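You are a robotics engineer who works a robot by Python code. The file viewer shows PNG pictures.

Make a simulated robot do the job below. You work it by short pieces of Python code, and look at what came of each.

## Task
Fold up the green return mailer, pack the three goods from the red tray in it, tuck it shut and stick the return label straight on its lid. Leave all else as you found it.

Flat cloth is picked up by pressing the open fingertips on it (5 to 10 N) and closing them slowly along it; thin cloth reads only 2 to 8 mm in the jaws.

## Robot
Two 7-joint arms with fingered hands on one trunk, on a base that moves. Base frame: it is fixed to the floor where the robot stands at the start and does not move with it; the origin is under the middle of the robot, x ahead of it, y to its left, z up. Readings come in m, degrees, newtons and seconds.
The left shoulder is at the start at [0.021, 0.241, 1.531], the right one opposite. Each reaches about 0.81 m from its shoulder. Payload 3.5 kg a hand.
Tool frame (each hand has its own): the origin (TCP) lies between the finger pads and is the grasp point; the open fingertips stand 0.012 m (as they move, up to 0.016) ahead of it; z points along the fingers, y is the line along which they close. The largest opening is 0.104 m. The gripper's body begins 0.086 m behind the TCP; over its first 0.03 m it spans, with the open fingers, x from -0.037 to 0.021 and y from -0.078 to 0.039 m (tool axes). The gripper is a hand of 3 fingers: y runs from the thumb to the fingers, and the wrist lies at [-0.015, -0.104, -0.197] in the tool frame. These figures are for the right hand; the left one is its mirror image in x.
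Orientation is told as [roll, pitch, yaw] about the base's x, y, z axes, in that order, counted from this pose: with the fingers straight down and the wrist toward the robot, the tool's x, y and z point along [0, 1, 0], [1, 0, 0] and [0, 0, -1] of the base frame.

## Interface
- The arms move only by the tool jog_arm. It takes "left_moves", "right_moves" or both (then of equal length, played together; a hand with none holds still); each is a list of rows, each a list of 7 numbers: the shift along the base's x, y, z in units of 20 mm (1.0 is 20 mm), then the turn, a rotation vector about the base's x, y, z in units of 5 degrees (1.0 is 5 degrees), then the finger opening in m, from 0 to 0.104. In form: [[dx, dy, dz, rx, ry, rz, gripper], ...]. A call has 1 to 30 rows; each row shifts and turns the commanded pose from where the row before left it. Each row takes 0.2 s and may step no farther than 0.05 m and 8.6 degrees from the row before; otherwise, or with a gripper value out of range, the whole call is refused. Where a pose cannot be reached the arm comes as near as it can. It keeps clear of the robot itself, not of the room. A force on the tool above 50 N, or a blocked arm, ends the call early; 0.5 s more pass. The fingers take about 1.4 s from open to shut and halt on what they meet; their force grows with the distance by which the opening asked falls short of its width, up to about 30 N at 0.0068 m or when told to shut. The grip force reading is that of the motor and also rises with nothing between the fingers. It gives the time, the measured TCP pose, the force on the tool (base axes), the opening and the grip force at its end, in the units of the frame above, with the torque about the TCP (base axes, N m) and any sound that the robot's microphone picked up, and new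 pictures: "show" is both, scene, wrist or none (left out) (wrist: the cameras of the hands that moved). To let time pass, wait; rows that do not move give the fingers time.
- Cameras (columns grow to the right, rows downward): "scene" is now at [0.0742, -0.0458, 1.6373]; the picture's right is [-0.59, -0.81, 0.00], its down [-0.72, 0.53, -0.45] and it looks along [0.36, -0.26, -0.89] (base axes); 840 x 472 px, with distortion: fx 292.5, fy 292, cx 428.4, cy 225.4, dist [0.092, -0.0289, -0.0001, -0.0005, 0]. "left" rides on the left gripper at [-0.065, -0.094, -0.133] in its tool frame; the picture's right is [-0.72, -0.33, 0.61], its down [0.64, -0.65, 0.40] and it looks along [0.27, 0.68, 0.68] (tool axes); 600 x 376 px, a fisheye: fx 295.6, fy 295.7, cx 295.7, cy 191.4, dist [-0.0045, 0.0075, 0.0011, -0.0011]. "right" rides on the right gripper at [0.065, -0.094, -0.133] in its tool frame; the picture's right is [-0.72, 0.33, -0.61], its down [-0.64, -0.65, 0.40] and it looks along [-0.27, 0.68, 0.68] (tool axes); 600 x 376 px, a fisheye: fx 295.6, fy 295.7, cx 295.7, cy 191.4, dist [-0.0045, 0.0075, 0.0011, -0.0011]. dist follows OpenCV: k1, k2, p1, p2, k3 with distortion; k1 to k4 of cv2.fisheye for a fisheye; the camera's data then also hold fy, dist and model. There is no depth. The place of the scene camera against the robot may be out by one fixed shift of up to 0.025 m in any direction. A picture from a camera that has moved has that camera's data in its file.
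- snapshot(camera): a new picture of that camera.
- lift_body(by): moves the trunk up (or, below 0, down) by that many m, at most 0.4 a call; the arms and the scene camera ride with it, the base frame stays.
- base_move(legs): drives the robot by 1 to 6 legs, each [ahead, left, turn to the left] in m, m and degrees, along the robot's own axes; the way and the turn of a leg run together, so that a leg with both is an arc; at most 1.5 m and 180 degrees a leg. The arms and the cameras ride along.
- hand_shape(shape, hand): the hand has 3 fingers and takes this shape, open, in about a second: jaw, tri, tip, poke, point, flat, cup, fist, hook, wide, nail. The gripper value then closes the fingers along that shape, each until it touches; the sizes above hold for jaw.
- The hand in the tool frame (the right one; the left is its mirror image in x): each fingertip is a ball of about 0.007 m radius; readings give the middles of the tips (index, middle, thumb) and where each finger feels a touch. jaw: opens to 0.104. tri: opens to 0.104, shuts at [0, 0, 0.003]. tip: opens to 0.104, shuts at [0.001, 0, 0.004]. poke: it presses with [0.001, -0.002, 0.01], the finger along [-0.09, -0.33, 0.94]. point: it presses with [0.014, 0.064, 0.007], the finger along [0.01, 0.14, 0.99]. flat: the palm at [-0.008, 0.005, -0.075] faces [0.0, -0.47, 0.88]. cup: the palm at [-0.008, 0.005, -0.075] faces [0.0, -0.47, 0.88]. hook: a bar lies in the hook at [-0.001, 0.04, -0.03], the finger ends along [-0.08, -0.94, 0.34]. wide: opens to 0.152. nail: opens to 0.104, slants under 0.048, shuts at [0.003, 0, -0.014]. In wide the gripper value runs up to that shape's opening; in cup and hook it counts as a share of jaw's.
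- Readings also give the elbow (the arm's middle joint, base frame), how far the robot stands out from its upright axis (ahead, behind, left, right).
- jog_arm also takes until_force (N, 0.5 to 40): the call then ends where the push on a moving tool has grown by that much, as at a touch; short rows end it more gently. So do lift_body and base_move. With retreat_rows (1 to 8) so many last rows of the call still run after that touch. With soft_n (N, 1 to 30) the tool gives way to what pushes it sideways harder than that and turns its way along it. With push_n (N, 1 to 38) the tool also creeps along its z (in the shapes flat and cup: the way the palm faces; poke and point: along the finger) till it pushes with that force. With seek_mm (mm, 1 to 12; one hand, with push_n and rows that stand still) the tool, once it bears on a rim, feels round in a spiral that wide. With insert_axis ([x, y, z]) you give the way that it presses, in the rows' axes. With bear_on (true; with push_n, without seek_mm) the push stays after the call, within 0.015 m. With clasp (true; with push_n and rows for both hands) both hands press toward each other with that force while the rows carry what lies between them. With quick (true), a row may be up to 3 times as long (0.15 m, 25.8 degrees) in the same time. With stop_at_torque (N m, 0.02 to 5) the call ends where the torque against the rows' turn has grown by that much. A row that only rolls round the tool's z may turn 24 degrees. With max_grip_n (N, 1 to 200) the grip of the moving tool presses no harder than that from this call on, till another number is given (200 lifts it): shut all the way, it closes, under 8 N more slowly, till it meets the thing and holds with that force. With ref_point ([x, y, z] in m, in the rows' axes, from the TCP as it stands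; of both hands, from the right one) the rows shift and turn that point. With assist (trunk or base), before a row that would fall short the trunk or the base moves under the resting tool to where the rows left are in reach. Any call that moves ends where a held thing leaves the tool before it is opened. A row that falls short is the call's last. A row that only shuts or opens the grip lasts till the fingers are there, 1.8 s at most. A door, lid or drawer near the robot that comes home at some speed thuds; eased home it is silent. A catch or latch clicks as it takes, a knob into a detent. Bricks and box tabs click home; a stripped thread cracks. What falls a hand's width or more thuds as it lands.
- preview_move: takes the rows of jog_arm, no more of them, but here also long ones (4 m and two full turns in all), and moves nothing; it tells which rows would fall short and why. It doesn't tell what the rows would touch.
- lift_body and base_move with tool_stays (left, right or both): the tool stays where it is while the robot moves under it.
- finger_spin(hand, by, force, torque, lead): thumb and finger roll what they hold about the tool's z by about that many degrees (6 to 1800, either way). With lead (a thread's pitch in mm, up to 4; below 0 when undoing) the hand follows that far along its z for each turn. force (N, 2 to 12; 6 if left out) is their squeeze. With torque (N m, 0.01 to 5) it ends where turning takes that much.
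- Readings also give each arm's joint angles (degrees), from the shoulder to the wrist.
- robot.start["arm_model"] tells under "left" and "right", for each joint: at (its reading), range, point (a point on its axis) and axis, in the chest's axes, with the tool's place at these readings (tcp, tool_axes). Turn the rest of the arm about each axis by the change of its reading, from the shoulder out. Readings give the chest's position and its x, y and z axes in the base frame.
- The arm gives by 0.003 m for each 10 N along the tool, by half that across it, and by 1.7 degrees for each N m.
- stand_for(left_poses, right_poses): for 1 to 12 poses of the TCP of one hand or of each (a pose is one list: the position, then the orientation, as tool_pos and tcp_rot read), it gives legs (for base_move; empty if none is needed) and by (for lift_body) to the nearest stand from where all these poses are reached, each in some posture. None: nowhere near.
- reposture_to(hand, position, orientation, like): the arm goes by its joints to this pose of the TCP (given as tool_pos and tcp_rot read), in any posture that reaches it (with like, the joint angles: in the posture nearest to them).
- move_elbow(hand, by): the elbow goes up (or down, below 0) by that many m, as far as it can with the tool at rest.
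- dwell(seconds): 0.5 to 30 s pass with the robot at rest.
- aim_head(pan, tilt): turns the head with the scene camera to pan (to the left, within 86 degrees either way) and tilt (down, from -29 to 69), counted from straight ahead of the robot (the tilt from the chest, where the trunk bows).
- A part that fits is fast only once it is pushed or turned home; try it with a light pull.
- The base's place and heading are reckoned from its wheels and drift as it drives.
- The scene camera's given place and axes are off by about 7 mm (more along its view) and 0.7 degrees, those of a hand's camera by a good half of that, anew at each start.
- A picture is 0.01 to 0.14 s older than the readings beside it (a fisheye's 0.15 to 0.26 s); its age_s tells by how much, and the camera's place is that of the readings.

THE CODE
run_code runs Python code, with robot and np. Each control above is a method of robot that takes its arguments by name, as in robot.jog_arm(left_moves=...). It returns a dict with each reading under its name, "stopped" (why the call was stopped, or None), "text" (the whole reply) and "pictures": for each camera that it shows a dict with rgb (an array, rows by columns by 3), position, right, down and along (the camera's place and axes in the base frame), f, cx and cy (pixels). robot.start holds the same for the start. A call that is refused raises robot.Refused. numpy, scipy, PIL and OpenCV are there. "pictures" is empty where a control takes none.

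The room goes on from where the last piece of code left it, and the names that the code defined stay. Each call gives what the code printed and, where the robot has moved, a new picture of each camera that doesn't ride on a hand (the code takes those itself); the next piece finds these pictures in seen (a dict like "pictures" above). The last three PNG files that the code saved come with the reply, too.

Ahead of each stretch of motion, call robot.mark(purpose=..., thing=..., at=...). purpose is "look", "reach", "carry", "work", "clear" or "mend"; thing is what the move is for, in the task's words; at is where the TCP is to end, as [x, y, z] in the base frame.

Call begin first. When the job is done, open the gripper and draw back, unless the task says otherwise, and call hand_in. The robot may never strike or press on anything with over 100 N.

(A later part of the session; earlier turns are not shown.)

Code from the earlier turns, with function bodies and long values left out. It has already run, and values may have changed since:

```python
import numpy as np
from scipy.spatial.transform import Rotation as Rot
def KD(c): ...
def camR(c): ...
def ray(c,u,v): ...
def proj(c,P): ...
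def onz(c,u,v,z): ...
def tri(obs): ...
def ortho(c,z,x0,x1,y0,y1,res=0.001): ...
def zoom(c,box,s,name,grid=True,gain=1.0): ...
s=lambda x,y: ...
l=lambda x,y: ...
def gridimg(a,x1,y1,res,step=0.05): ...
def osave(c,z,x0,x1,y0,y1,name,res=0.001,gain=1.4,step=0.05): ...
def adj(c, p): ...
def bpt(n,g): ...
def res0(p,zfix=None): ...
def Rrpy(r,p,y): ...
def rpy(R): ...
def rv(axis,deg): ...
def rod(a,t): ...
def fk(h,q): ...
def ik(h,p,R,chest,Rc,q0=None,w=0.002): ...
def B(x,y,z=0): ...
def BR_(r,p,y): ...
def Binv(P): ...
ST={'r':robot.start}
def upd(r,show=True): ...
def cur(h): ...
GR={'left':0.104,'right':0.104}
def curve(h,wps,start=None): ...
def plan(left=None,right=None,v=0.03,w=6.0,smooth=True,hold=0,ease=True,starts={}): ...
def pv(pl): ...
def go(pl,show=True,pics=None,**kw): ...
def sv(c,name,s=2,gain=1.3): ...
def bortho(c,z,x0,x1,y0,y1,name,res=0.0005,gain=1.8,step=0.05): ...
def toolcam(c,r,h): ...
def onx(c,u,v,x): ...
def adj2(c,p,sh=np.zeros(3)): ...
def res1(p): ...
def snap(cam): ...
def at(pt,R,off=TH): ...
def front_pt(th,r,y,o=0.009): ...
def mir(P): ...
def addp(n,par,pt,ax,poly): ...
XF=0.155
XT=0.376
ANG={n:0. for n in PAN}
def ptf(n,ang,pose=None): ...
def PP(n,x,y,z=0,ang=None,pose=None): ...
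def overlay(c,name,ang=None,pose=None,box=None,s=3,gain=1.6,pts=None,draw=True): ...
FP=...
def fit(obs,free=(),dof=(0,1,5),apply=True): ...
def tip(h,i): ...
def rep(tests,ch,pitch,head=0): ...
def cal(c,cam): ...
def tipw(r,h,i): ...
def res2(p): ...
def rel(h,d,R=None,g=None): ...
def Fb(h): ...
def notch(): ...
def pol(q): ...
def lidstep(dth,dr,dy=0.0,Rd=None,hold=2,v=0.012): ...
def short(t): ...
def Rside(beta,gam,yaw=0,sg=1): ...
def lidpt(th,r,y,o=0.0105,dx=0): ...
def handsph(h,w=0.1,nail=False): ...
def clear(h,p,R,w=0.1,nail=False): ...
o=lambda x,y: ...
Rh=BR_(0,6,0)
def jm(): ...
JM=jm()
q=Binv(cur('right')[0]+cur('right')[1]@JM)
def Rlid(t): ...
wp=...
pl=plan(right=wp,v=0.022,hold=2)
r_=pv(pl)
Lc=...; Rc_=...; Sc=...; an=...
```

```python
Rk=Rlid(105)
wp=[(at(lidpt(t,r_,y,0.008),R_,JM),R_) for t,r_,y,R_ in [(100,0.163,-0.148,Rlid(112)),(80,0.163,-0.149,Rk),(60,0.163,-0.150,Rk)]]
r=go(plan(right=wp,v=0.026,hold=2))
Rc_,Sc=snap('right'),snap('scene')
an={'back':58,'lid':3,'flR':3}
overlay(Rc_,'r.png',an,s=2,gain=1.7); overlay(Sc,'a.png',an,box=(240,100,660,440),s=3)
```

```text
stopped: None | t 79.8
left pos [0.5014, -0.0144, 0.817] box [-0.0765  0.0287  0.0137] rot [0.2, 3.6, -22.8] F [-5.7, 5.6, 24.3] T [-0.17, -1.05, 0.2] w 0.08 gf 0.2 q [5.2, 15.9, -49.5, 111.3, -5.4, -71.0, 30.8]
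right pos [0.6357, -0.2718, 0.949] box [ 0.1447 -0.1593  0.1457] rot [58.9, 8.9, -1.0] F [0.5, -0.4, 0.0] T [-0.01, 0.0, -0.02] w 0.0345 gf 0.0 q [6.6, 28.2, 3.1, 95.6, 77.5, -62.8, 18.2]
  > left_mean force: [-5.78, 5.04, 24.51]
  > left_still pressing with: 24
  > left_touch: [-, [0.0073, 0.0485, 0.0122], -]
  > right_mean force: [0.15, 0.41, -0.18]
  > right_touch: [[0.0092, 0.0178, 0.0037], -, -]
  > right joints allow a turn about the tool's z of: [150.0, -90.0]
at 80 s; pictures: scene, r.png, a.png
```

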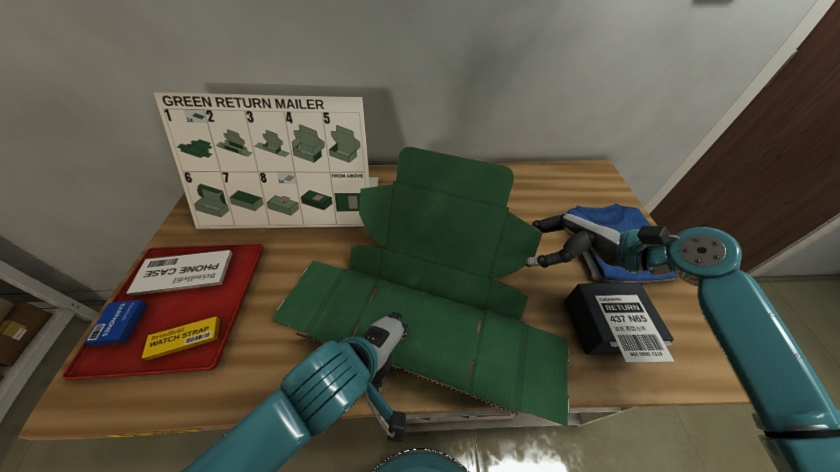

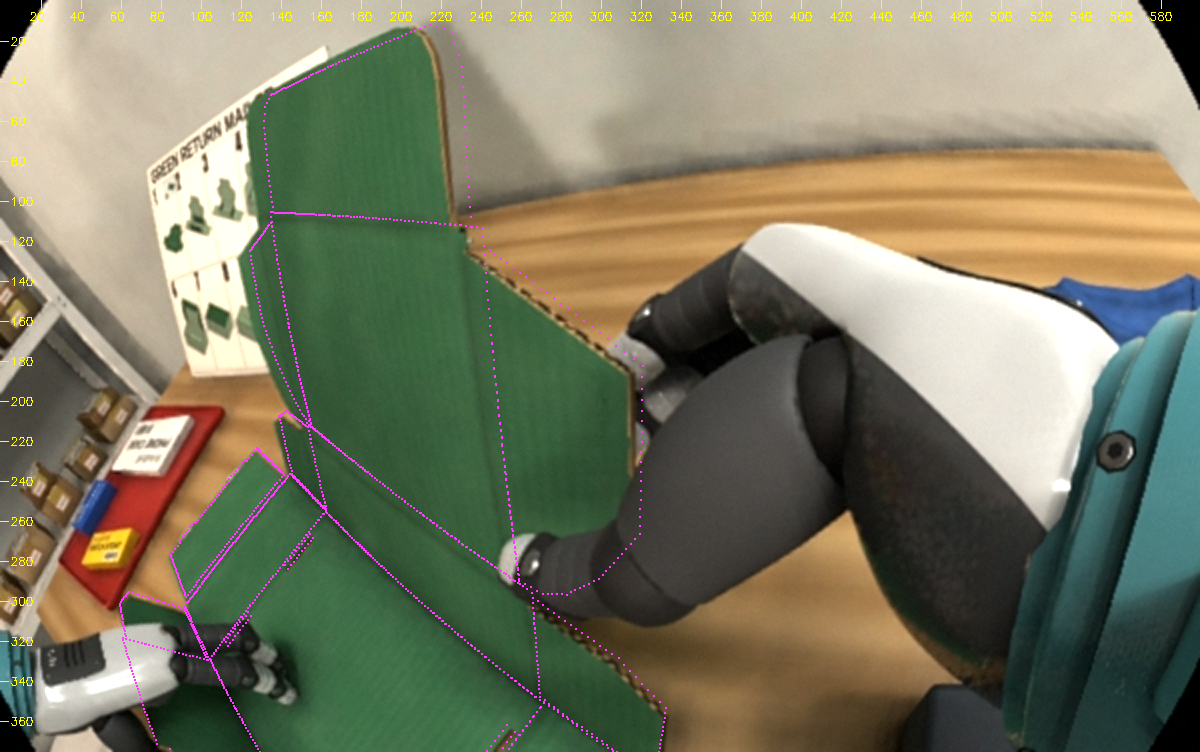

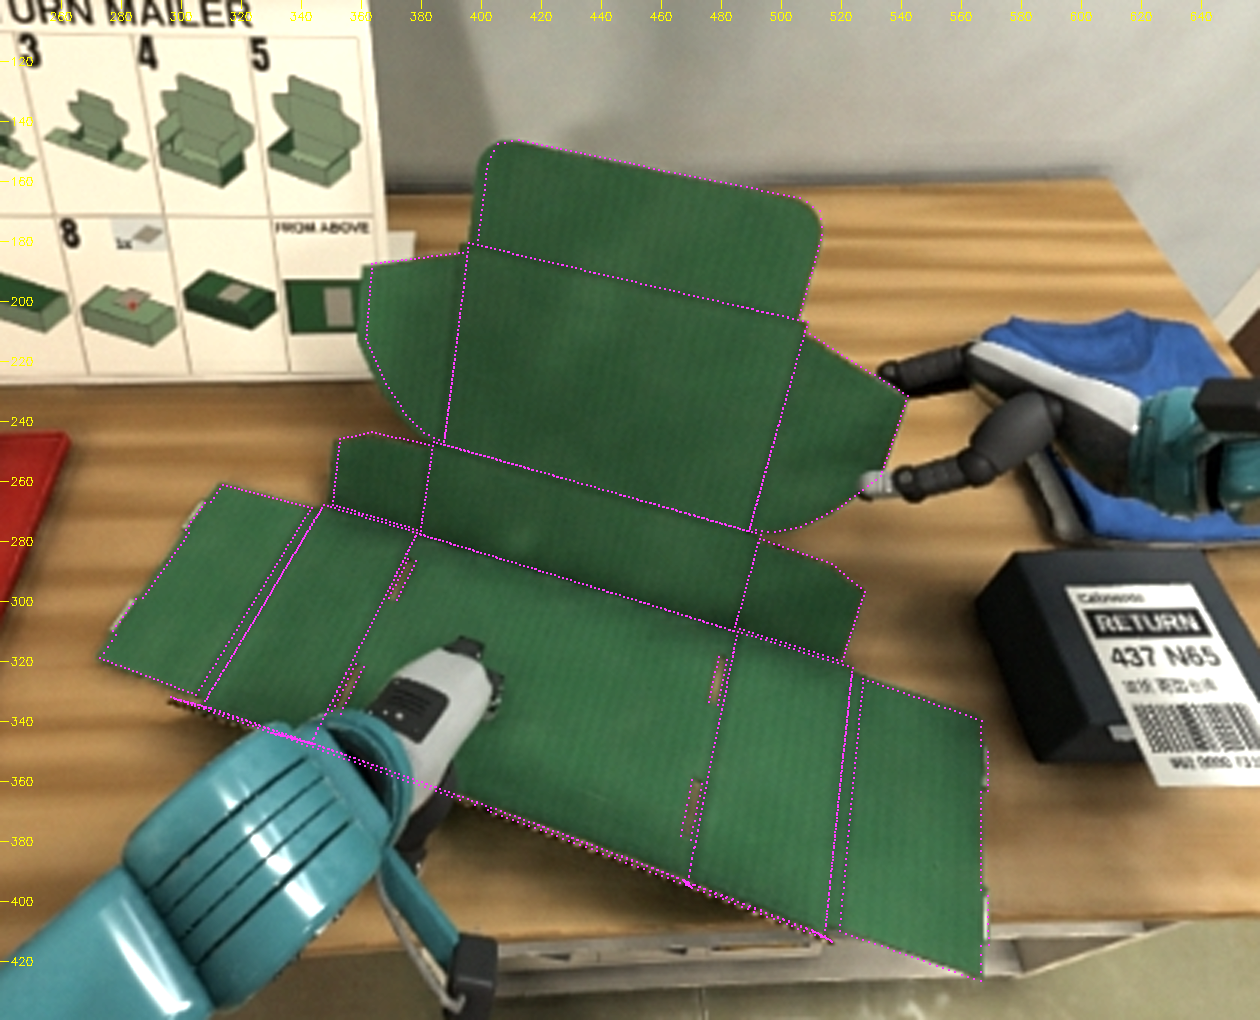

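```python
def cmd_est(h,k=0.00058):
    p,R=cur(h); F=np.array(ST['r'].get(h+'_mean force',ST['r'][h+'_contact_force']),float); T=np.array(ST['r'][h+'_torque'],float)
    z=R[:,2]; Fa=(F@z)*z
    return p-Fa*k-(F-Fa)*k*0.4, Rot.from_rotvec(-np.radians(1.9)*T).as_matrix()@R, GR[h]
Rh2=BR_(0,0,-25)
wl=[(B(-0.079,0.032,0.045),BR_(0,3,-2)),(B(-0.075,0.06,0.105),BR_(0,2,-8)),(B(-0.035,0.19,0.108),BR_(0,0,-20)),(B(-0.003,0.243,0.06),Rh2),(B(0.0,0.245,0.02),Rh2)]
st={'left':cmd_est('left')}; print(Binv(st['left'][0]),rpy(st['left'][1]))
print([clear('left',w_[0],w_[1],0.08) for w_ in wl])
robot.mark(purpose='reach',thing='left side panel of the mailer, to hold it down',at=B(0,0.245,0.01).tolist())
r=go(plan(left=wl,v=[0.02,0.03,0.04,0.03,0.02],starts=st))
r=go(plan(left=[(B(0.0,0.245,0.0),Rh2)],v=0.004,ease=False),False,until_force=4)
robot.mark(purpose='work',thing='left side panel of the mailer, held down',at=cur('left')[0].tolist())
r=upd(robot.jog_arm(left_moves=[[0,0,0,0,0,0,0.08]]*3,push_n=22,bear_on=True))
Rc_,Lc,Sc=snap('right'),snap('left'),snap('scene')
overlay(Rc_,'r.png',an,s=2,gain=1.7); overlay(Lc,'l.png',an,s=2,gain=1.7); overlay(Sc,'a.png',an,box=(240,100,660,440),s=3)
```

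```text
[-0.0753  0.0282 -0.0003] [ -0.284    5.5625 -23.2187]
[{'table': 0.035}, {}, {}, {}, {'table': 0.012}]
stopped: None | t 83.0
left pos [0.6499, 0.1591, 0.8257] box [-0.004   0.2453  0.0224] rot [0.3, 0.6, -46.5] F [-0.4, 0.6, 0.0] T [-0.03, 0.03, 0.0] w 0.0805 gf 0.1 q [24.0, 34.4, -34.3, 87.0, 54.3, -53.4, -26.3]
right pos [0.6371, -0.2744, 0.948] box [ 0.147  -0.1612  0.1447] rot [59.0, 9.0, -1.0] F [0.4, 0.1, 0.5] T [0.03, -0.01, -0.01] w 0.0345 gf 0.0 q [6.6, 28.2, 3.0, 95.7, 77.4, -62.8, 18.2]
  > left joints allow a turn about the tool's z of: [90.0, -110.0]
stopped: None | t 85.7
left pos [0.6551, 0.1558, 0.8137] box [0.002  0.2442 0.0104] rot [0.4, -0.5, -46.9] F [-1.2, -1.0, 21.0] T [0.0, -0.05, -0.03] w 0.0787 gf 0.0 q [24.3, 32.9, -34.7, 83.0, 55.9, -50.4, -30.2]
right pos [0.6363, -0.2738, 0.9473] box [ 0.146 -0.161  0.144] rot [59.0, 8.9, -1.0] F [1.1, -0.3, -0.1] T [-0.01, 0.02, -0.03] w 0.0345 gf 0.1 q [6.6, 28.1, 3.0, 95.6, 77.4, -62.8, 18.1]
  > left_mean force: [-0.73, -0.89, 14.67]
  > left_still pressing with: 22
  > left_touch: [[-0.0099, 0.0515, 0.0111], [0.0084, 0.0453, 0.011], [-0.0039, -0.055, 0.0095]]
  > right_mean force: [0.44, -0.29, -0.38]
  > right_touch: [[0.0087, 0.0193, 0.0045], -, -]
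  > left joints allow a turn about the tool's z of: [70.0, -100.0]
at 86 s; pictures: scene, r.png, l.png, a.png
```

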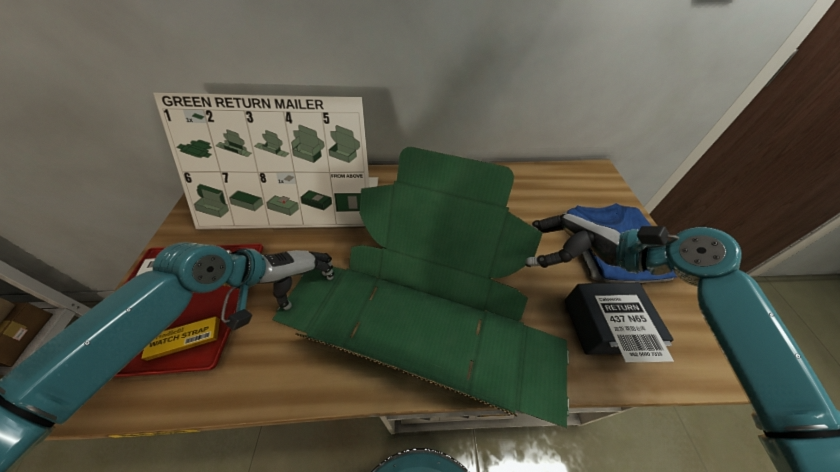

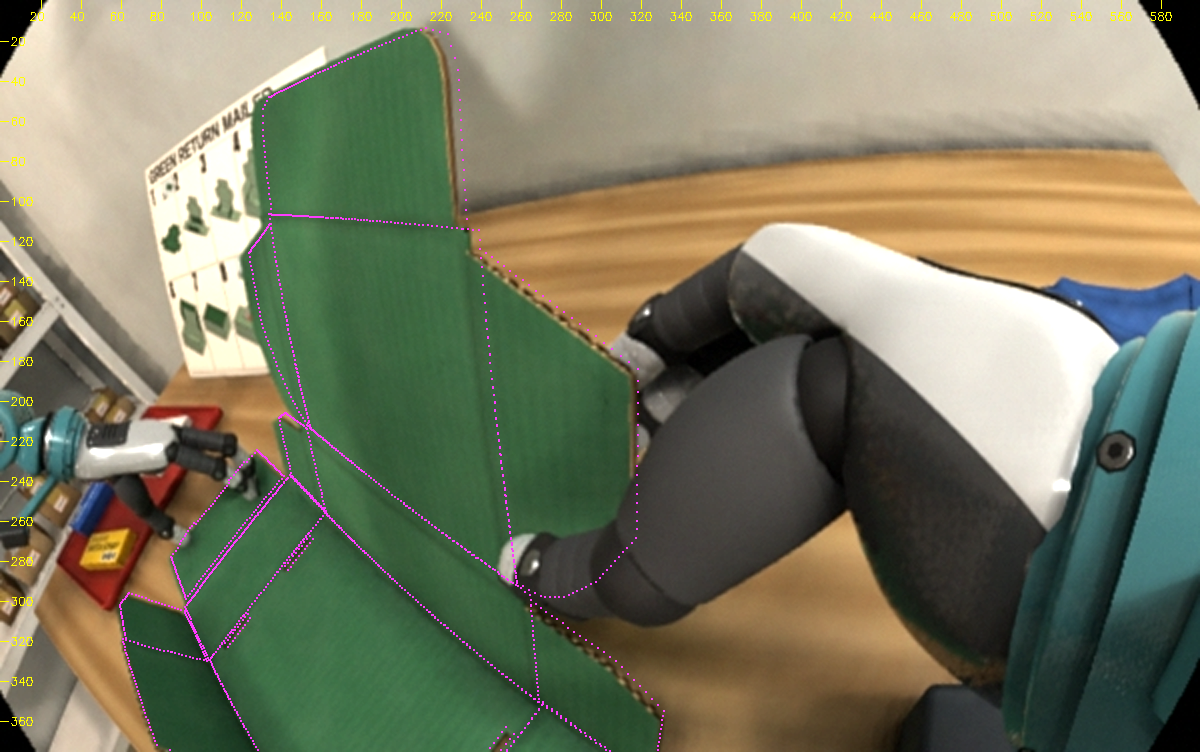

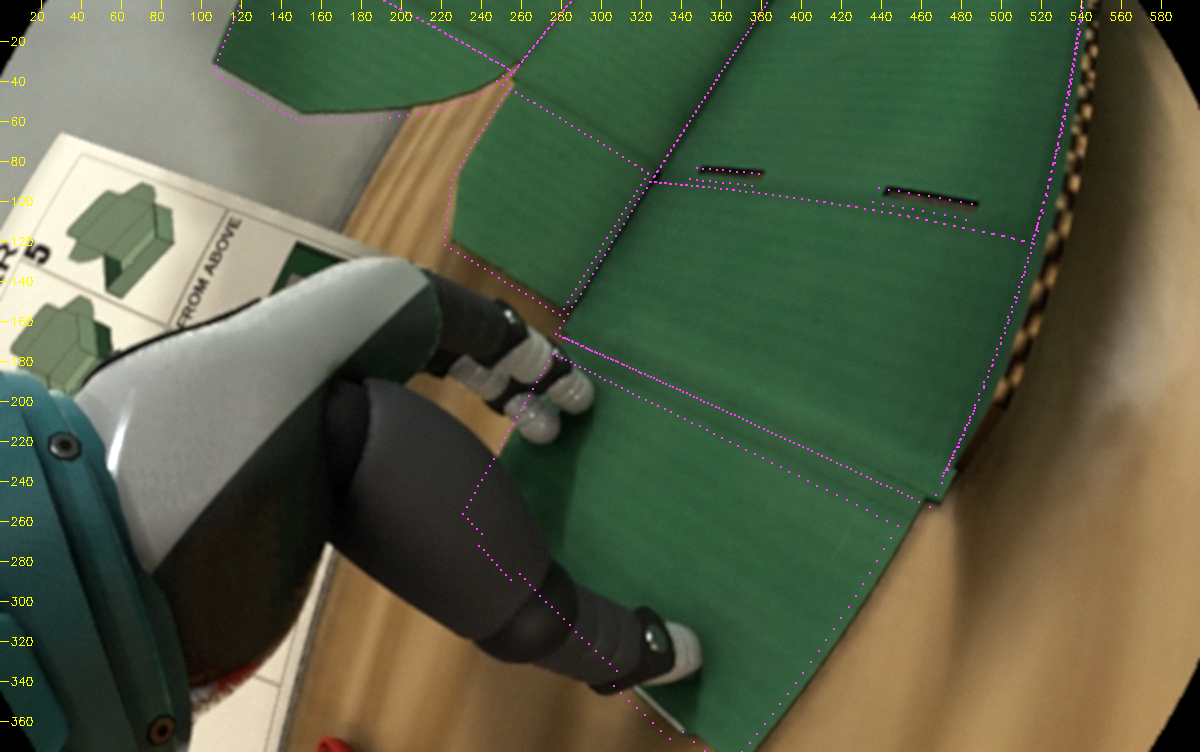

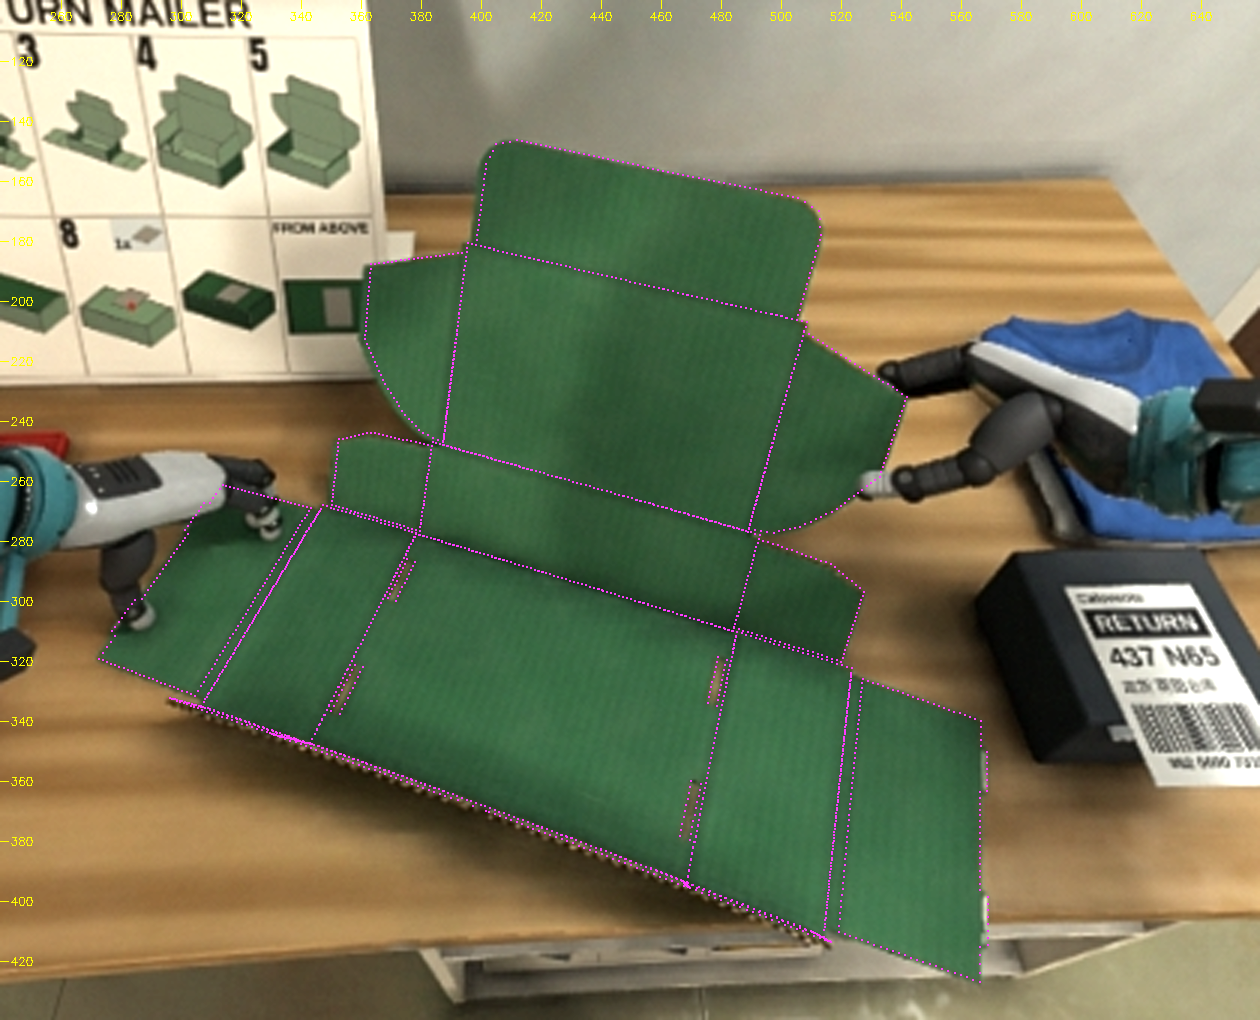

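```python
def JMw(w): return np.array([-0.0028,w/2+0.007,0.0037])
spec=[(75,0.163,-0.149,31,9,29,0.036),(92,0.163,-0.148,31,7,33,0.048),(110,0.163,-0.147,30,4,38,0.064),(128,0.163,-0.146,29,2,43,0.08),(143,0.163,-0.145,28,0,45,0.088),(154,0.163,-0.145,28,0,45,0.088)]
wp=[(at(lidpt(t,r_,y,0.008),Rside(b,g,yw),JMw(w)),Rside(b,g,yw),w) for t,r_,y,b,g,yw,w in spec]
print([clear('right',*w_) for w_ in wp]); print(Binv(wp[-1][0]+wp[-1][1]@np.array([0,-0.051,0.002])))
pl=plan(right=wp,v=0.022,hold=3); r_=pv(pl)
if 'every row' in r_['text']:
    robot.mark(purpose='work',thing='back wall and lid of the mailer',at=wp[-1][0].tolist())
    r=go(pl)
    Rc_,Lc,Sc=snap('right'),snap('left'),snap('scene')
    an={'back':147,'lid':9,'flR':15}
    overlay(Rc_,'r.png',an,s=2,gain=1.7); overlay(Lc,'l.png',an,s=2,gain=1.7); overlay(Sc,'a.png',an,box=(200,200,660,472),s=3)
```

```text
[{}, {}, {}, {}, {}, {}]
[-0.1365 -0.2173  0.0819]
17 rows: every row is in reach
right fingertips at the last pose, as now bent (base frame): [[0.42, -0.185, 0.891], [0.423, -0.193, 0.876], [0.376, -0.208, 0.887]]
stopped: None | t 89.6
left pos [0.6536, 0.1578, 0.8137] box [-0.0001  0.2455  0.0104] rot [0.6, -0.4, -47.4] F [-4.4, 0.5, 22.1] T [0.05, 0.0, -0.14] w 0.0804 gf 0.0 q [24.3, 33.1, -34.7, 83.1, 56.2, -50.6, -30.5]
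right pos [0.4013, -0.1993, 0.8877] box [-0.0998 -0.1802  0.0844] rot [61.8, -0.7, 22.7] F [2.0, -0.8, 3.9] T [0.06, -0.22, -0.06] w 0.0879 gf 0.0 q [-27.1, 22.3, 5.6, 109.9, 93.0, -67.0, -20.6]
  > left_mean force: [-4.55, 0.88, 22.18]
  > left_still pressing with: 22
  > left_touch: [-, [0.0081, 0.0479, 0.0116], [-0.0029, -0.0527, 0.0115]]
  > right_mean force: [2.2, -0.9, 3.14]
  > right_touch: [-, [-0.0152, 0.0511, 0.0118], -]
  > right joints allow a turn about the tool's z of: [170.0, -160.0]
at 90 s; pictures: scene, r.png, l.png, a.png
```

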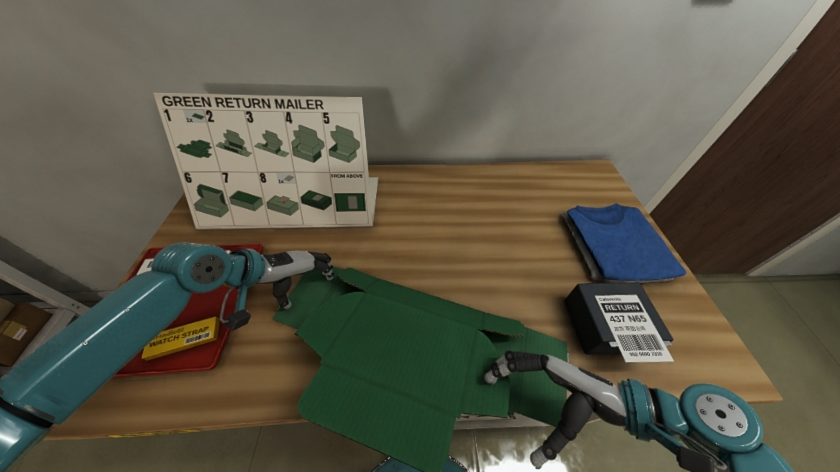

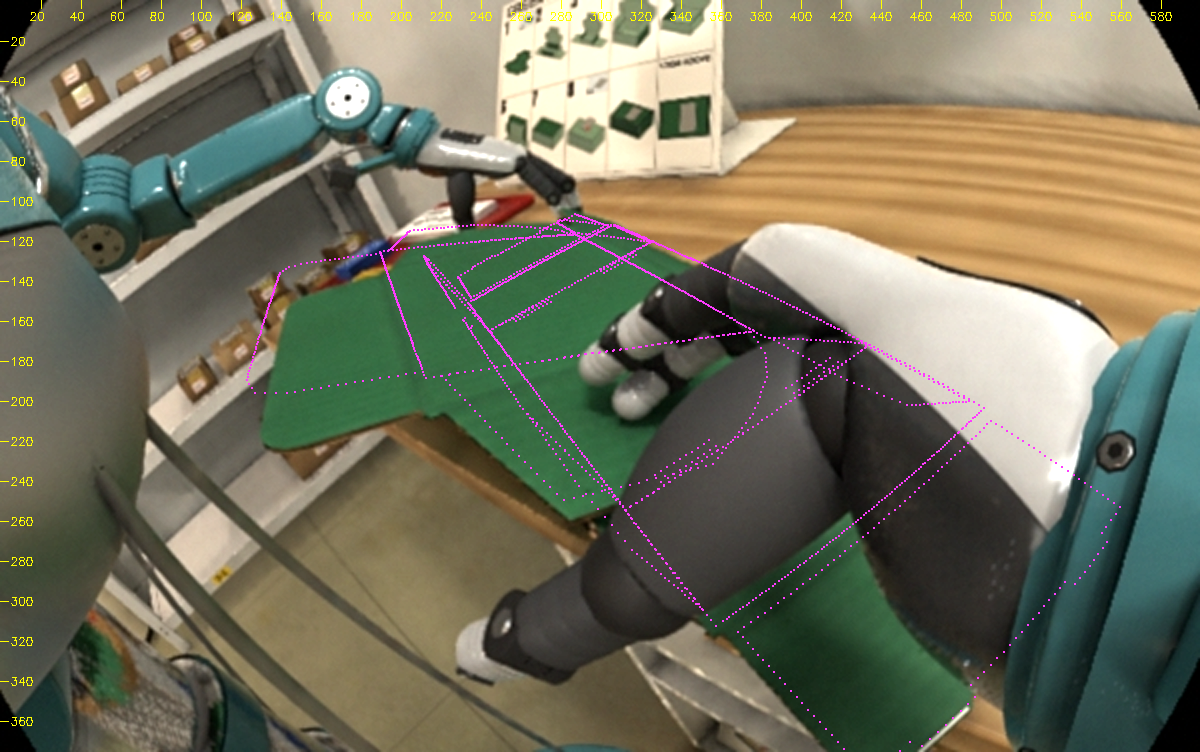

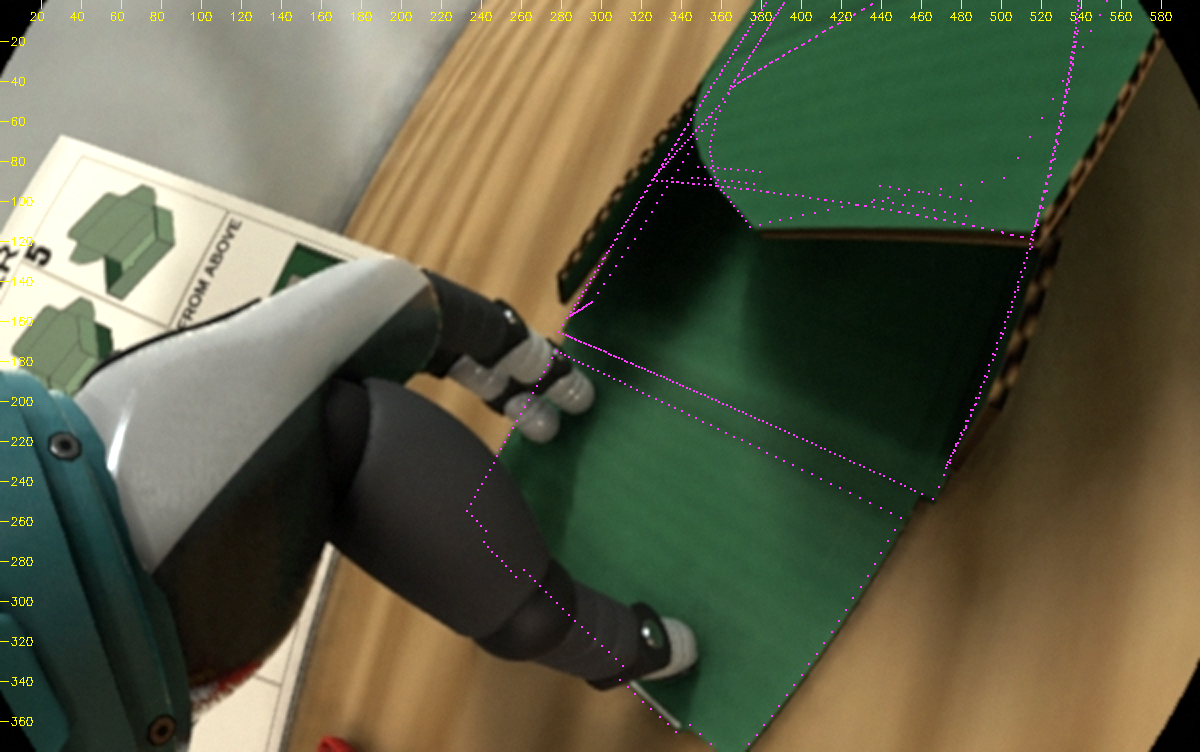

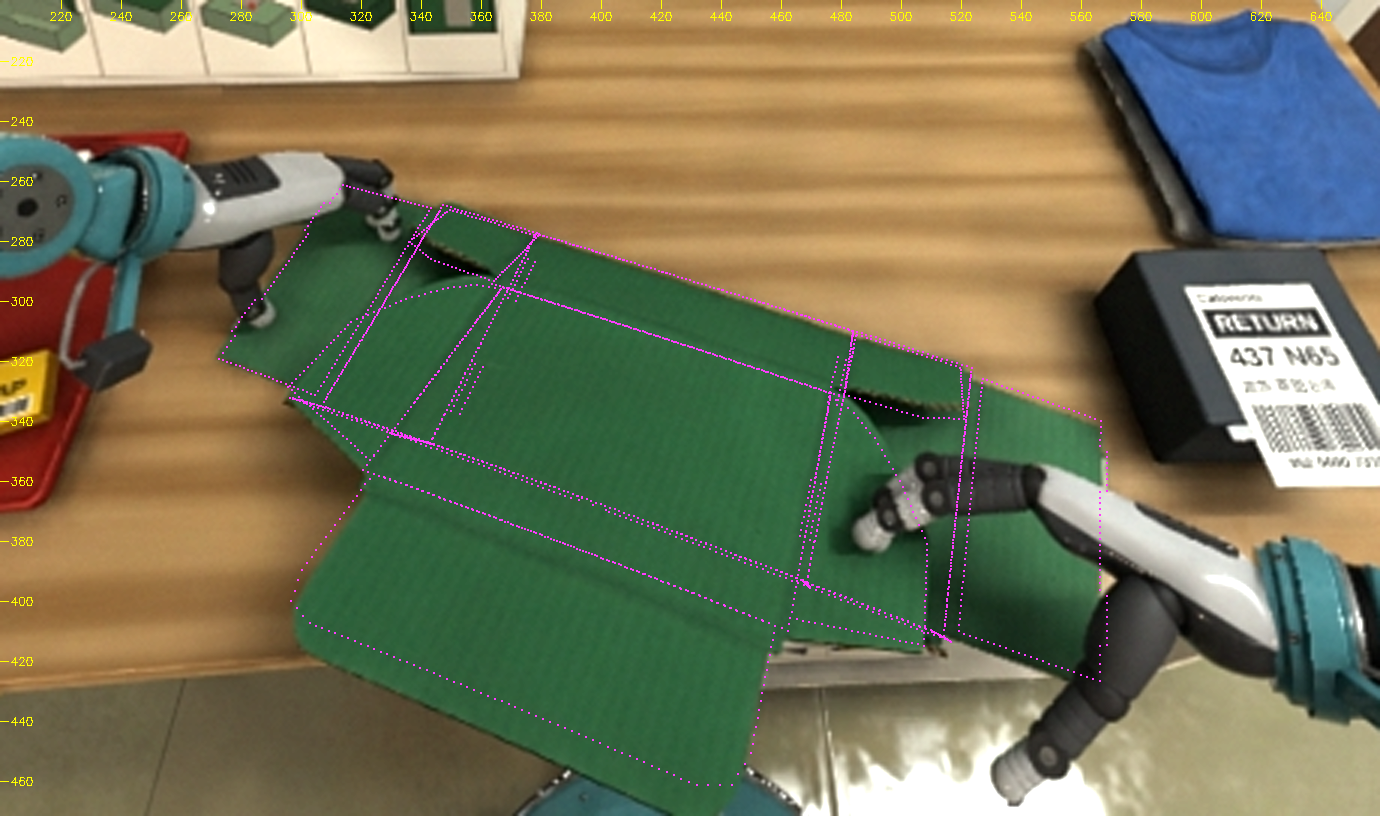

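```python
ANG.update(back=142,lid=22,flR=5)
o3=lambda x,y:(x/3+199.5,y/3+199.5)
FP['tkR']=('tuck',XT-0.018,-0.105); FP['lhR']=('lid',XF,-0.115)
fit([(Lc,'fmL',376,113.5),(Lc,'ftL',519,115),(Lc,'ebL',279,139),(Sc,'ebR',*o3(965,408)),(Sc,'lfR',*o3(780,655)),(Sc,'lhR',*o3(838,388)),(Rc_,'lfR',213,207),(Rc_,'ftR',284.5,259.5),(Sc,'ftR',*o3(922,653))],['back','lid','flR'],dof=())
print([Binv(tip('right',i)) for i in range(3)], Binv(PP('lid',XF,-0.11)))
```

```text
pose [0. 0. 0. 0. 0. 0.] {'back': np.float64(142.4), 'lid': np.float64(20.9), 'flR': np.float64(15.1)}
res [[0.4, 3.3], [-6.7, 0.7], [10.1, 7.5], [0.2, 1.3], [1.1, -4.0], [0.4, -0.6], [3.8, -3.5], [3.0, -0.0], [-1.0, -1.6]]
{'c': array([ 0.5615, -0.0698,  0.8033]), 'yaw': np.float64(-22.06902040936616)}
[array([-0.0684, -0.1395,  0.0872]), array([-0.064 , -0.1462,  0.0729]), array([-0.1389, -0.2151,  0.0824])] [ 0.0179 -0.11    0.0466]
at 90 s; pictures: none, as the robot has not moved
```

```python
MT=np.array(ST['r']['right_fingertips'][1])
R1_,R2_=Rside(28,0,54),Rside(28,0,62)
wp=[(at(B(-0.047,-0.130,0.0665),R1_,MT),R1_),(at(B(-0.030,-0.116,0.057),R2_,MT),R2_)]
print([clear('right',w_[0],w_[1],0.088) for w_ in wp],Binv(wp[-1][0]+wp[-1][1]@np.array([0,-0.051,0.002])))
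pl=plan(right=wp,v=0.008,w=3,hold=4); r_=pv(pl)
if 'every row' in r_['text']:
    r=go(pl)
    Rc_,Lc,Sc=snap('right'),snap('left'),snap('scene')
    an={'back':153,'lid':6,'flR':5}
    overlay(Rc_,'r.png',an,s=2,gain=1.7); overlay(Lc,'l.png',an,s=2,gain=1.7); overlay(Sc,'a.png',an,box=(200,200,660,472),s=3)
```

```text
[{'label': 0.038}, {'stand': 0.024, 'label': 0.028}] [-0.0795 -0.2032  0.0682]
12 rows: every row is in reach
right fingertips at the last pose, as now bent (base frame): [[0.486, -0.16, 0.875], [0.489, -0.168, 0.86], [0.409, -0.229, 0.872]]
stopped: None | t 92.5
left pos [0.654, 0.1576, 0.8138] box [0.0003 0.2455 0.0105] rot [0.6, -0.5, -47.4] F [-1.2, -1.5, 19.0] T [0.19, 0.18, -0.16] w 0.0805 gf 7.9 q [24.3, 33.0, -34.7, 82.9, 56.4, -50.4, -30.8]
right pos [0.4497, -0.1987, 0.8772] box [-0.0551 -0.1615  0.0739] rot [62.2, -1.0, 40.1] F [-1.6, -1.9, 11.2] T [0.43, -0.45, 0.0] w 0.0901 gf 0.1 q [-3.5, 25.8, -5.7, 90.7, 94.8, -80.9, -24.6]
  > left_mean force: [-2.15, 0.79, 20.72]
  > left_still pressing with: 22
  > left_touch: [-, [0.0073, 0.0477, 0.0119], [-0.0024, -0.0539, 0.0116]]
  > right_mean force: [-2.86, -3.02, 12.88]
  > right_touch: [-, [-0.0165, 0.057, 0.011], -]
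  > right joints allow a turn about the tool's z of: [210.0, -70.0]
at 92 s; pictures: scene, r.png, l.png, a.png
```

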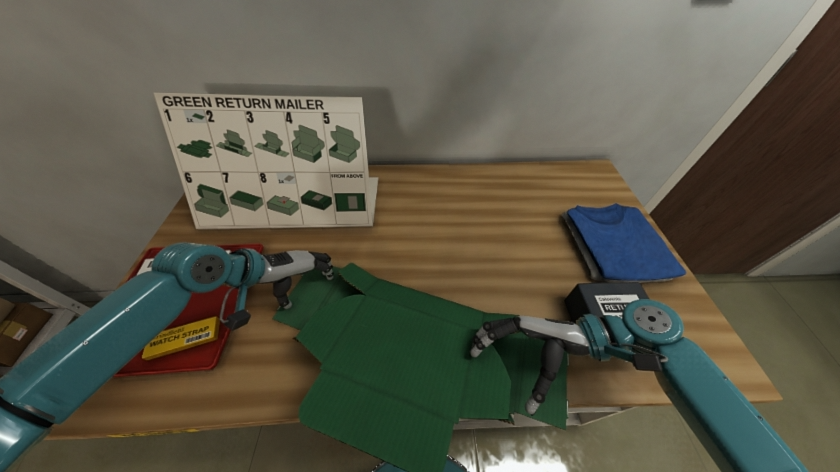

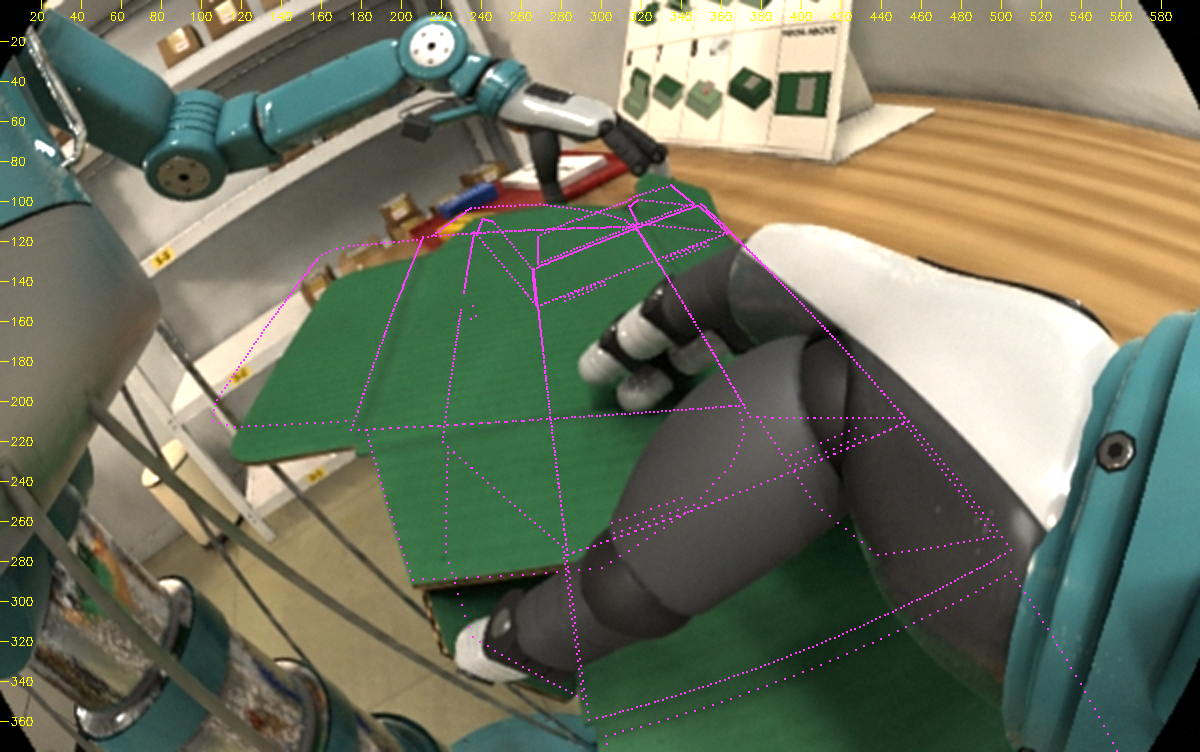

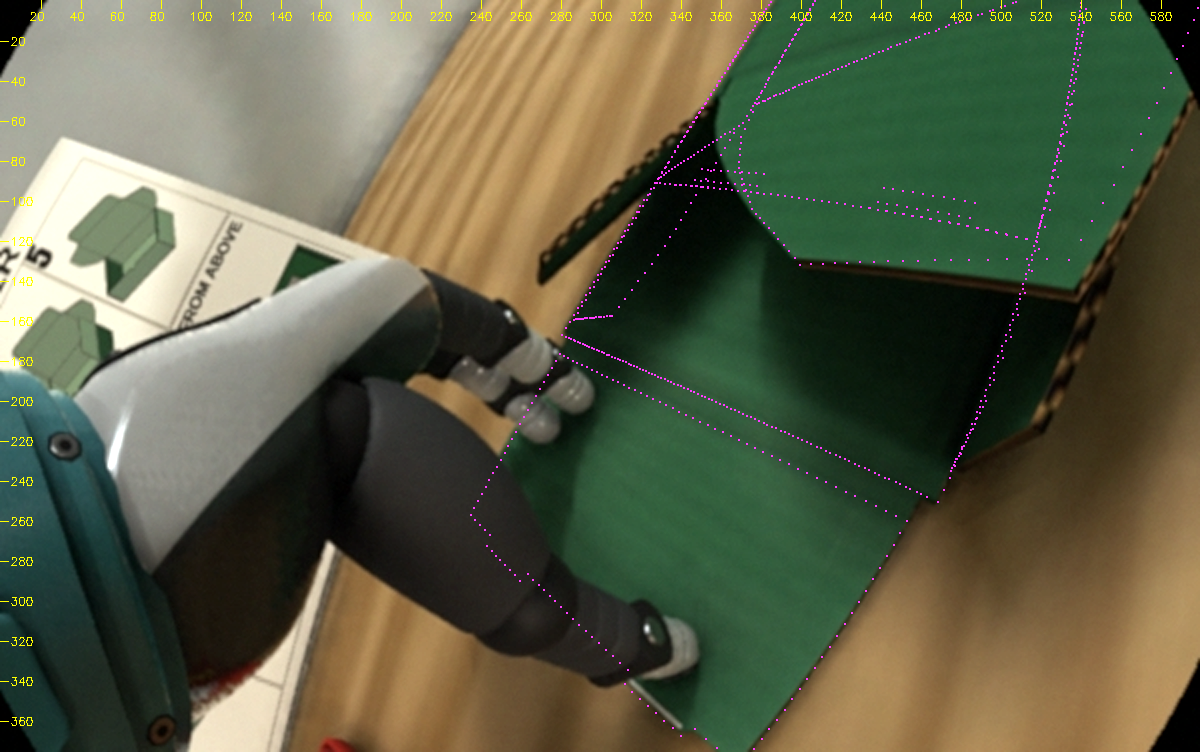

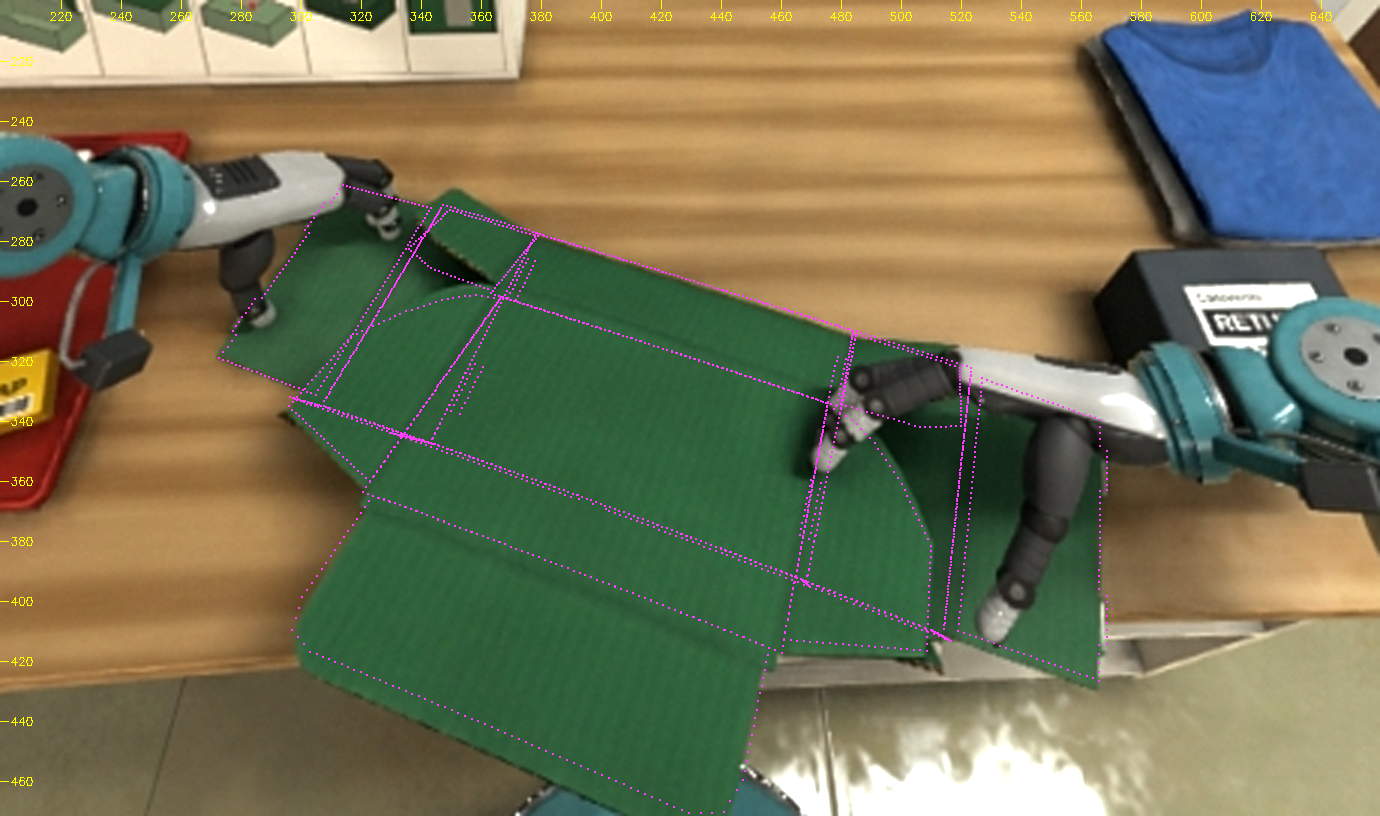

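```python
spec=[(138,0.125,-0.120,28,0,58,0.088),(118,0.127,-0.125,29,0,48,0.085),(96,0.128,-0.132,30,0,36,0.075),(72,0.125,-0.145,32,0,22,0.06)]
wp=[(at(lidpt(t,r_,y,0.010),Rside(b,g,yw),JMw(w)),Rside(b,g,yw),w) for t,r_,y,b,g,yw,w in spec]
print([clear('right',*w_) for w_ in wp])
robot.mark(purpose='reach',thing='right back ear of the mailer',at=wp[-1][0].tolist())
r=go(plan(right=wp,v=0.022,hold=2,starts={'right':cmd_est('right',0.0004)}))
print(Binv(wp[-1][0]))
Rc_,Lc,Sc=snap('right'),snap('left'),snap('scene')
an={'back':80,'lid':3,'flR':2}
overlay(Rc_,'r.png',an,s=2,gain=1.7); overlay(Lc,'l.png',an,s=2,gain=1.7); overlay(Sc,'a.png',an,box=(240,100,660,440),s=3)
```

```text
[{}, {}, {}, {}]
stopped: None | t 95.2
left pos [0.656, 0.1565, 0.8146] box [0.0026 0.2452 0.0113] rot [0.3, -0.6, -46.8] F [-0.8, -0.2, 22.8] T [-0.05, 0.02, 0.07] w 0.0765 gf 0.5 q [24.3, 32.9, -34.6, 82.9, 56.0, -50.4, -30.1]
right pos [0.5887, -0.2558, 0.921] box [ 0.0951 -0.1622  0.1177] rot [58.1, 0.7, 0.1] F [0.2, 0.2, 0.0] T [0.01, 0.03, 0.02] w 0.0592 gf 0.1 q [-5.6, 23.9, 6.1, 101.9, 80.2, -56.2, 4.4]
  > left_mean force: [-1.48, -0.22, 22.37]
  > left_still pressing with: 22
  > left_touch: [[-0.0083, 0.0485, 0.0123], [0.0081, 0.0463, 0.0124], [-0.0051, -0.0523, 0.0108]]
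  > right_mean force: [0.11, -0.12, -0.32]
  > right joints allow a turn about the tool's z of: [180.0, -120.0]
[ 0.093  -0.1604  0.1201]
at 95 s; pictures: scene, r.png, l.png, a.png
```

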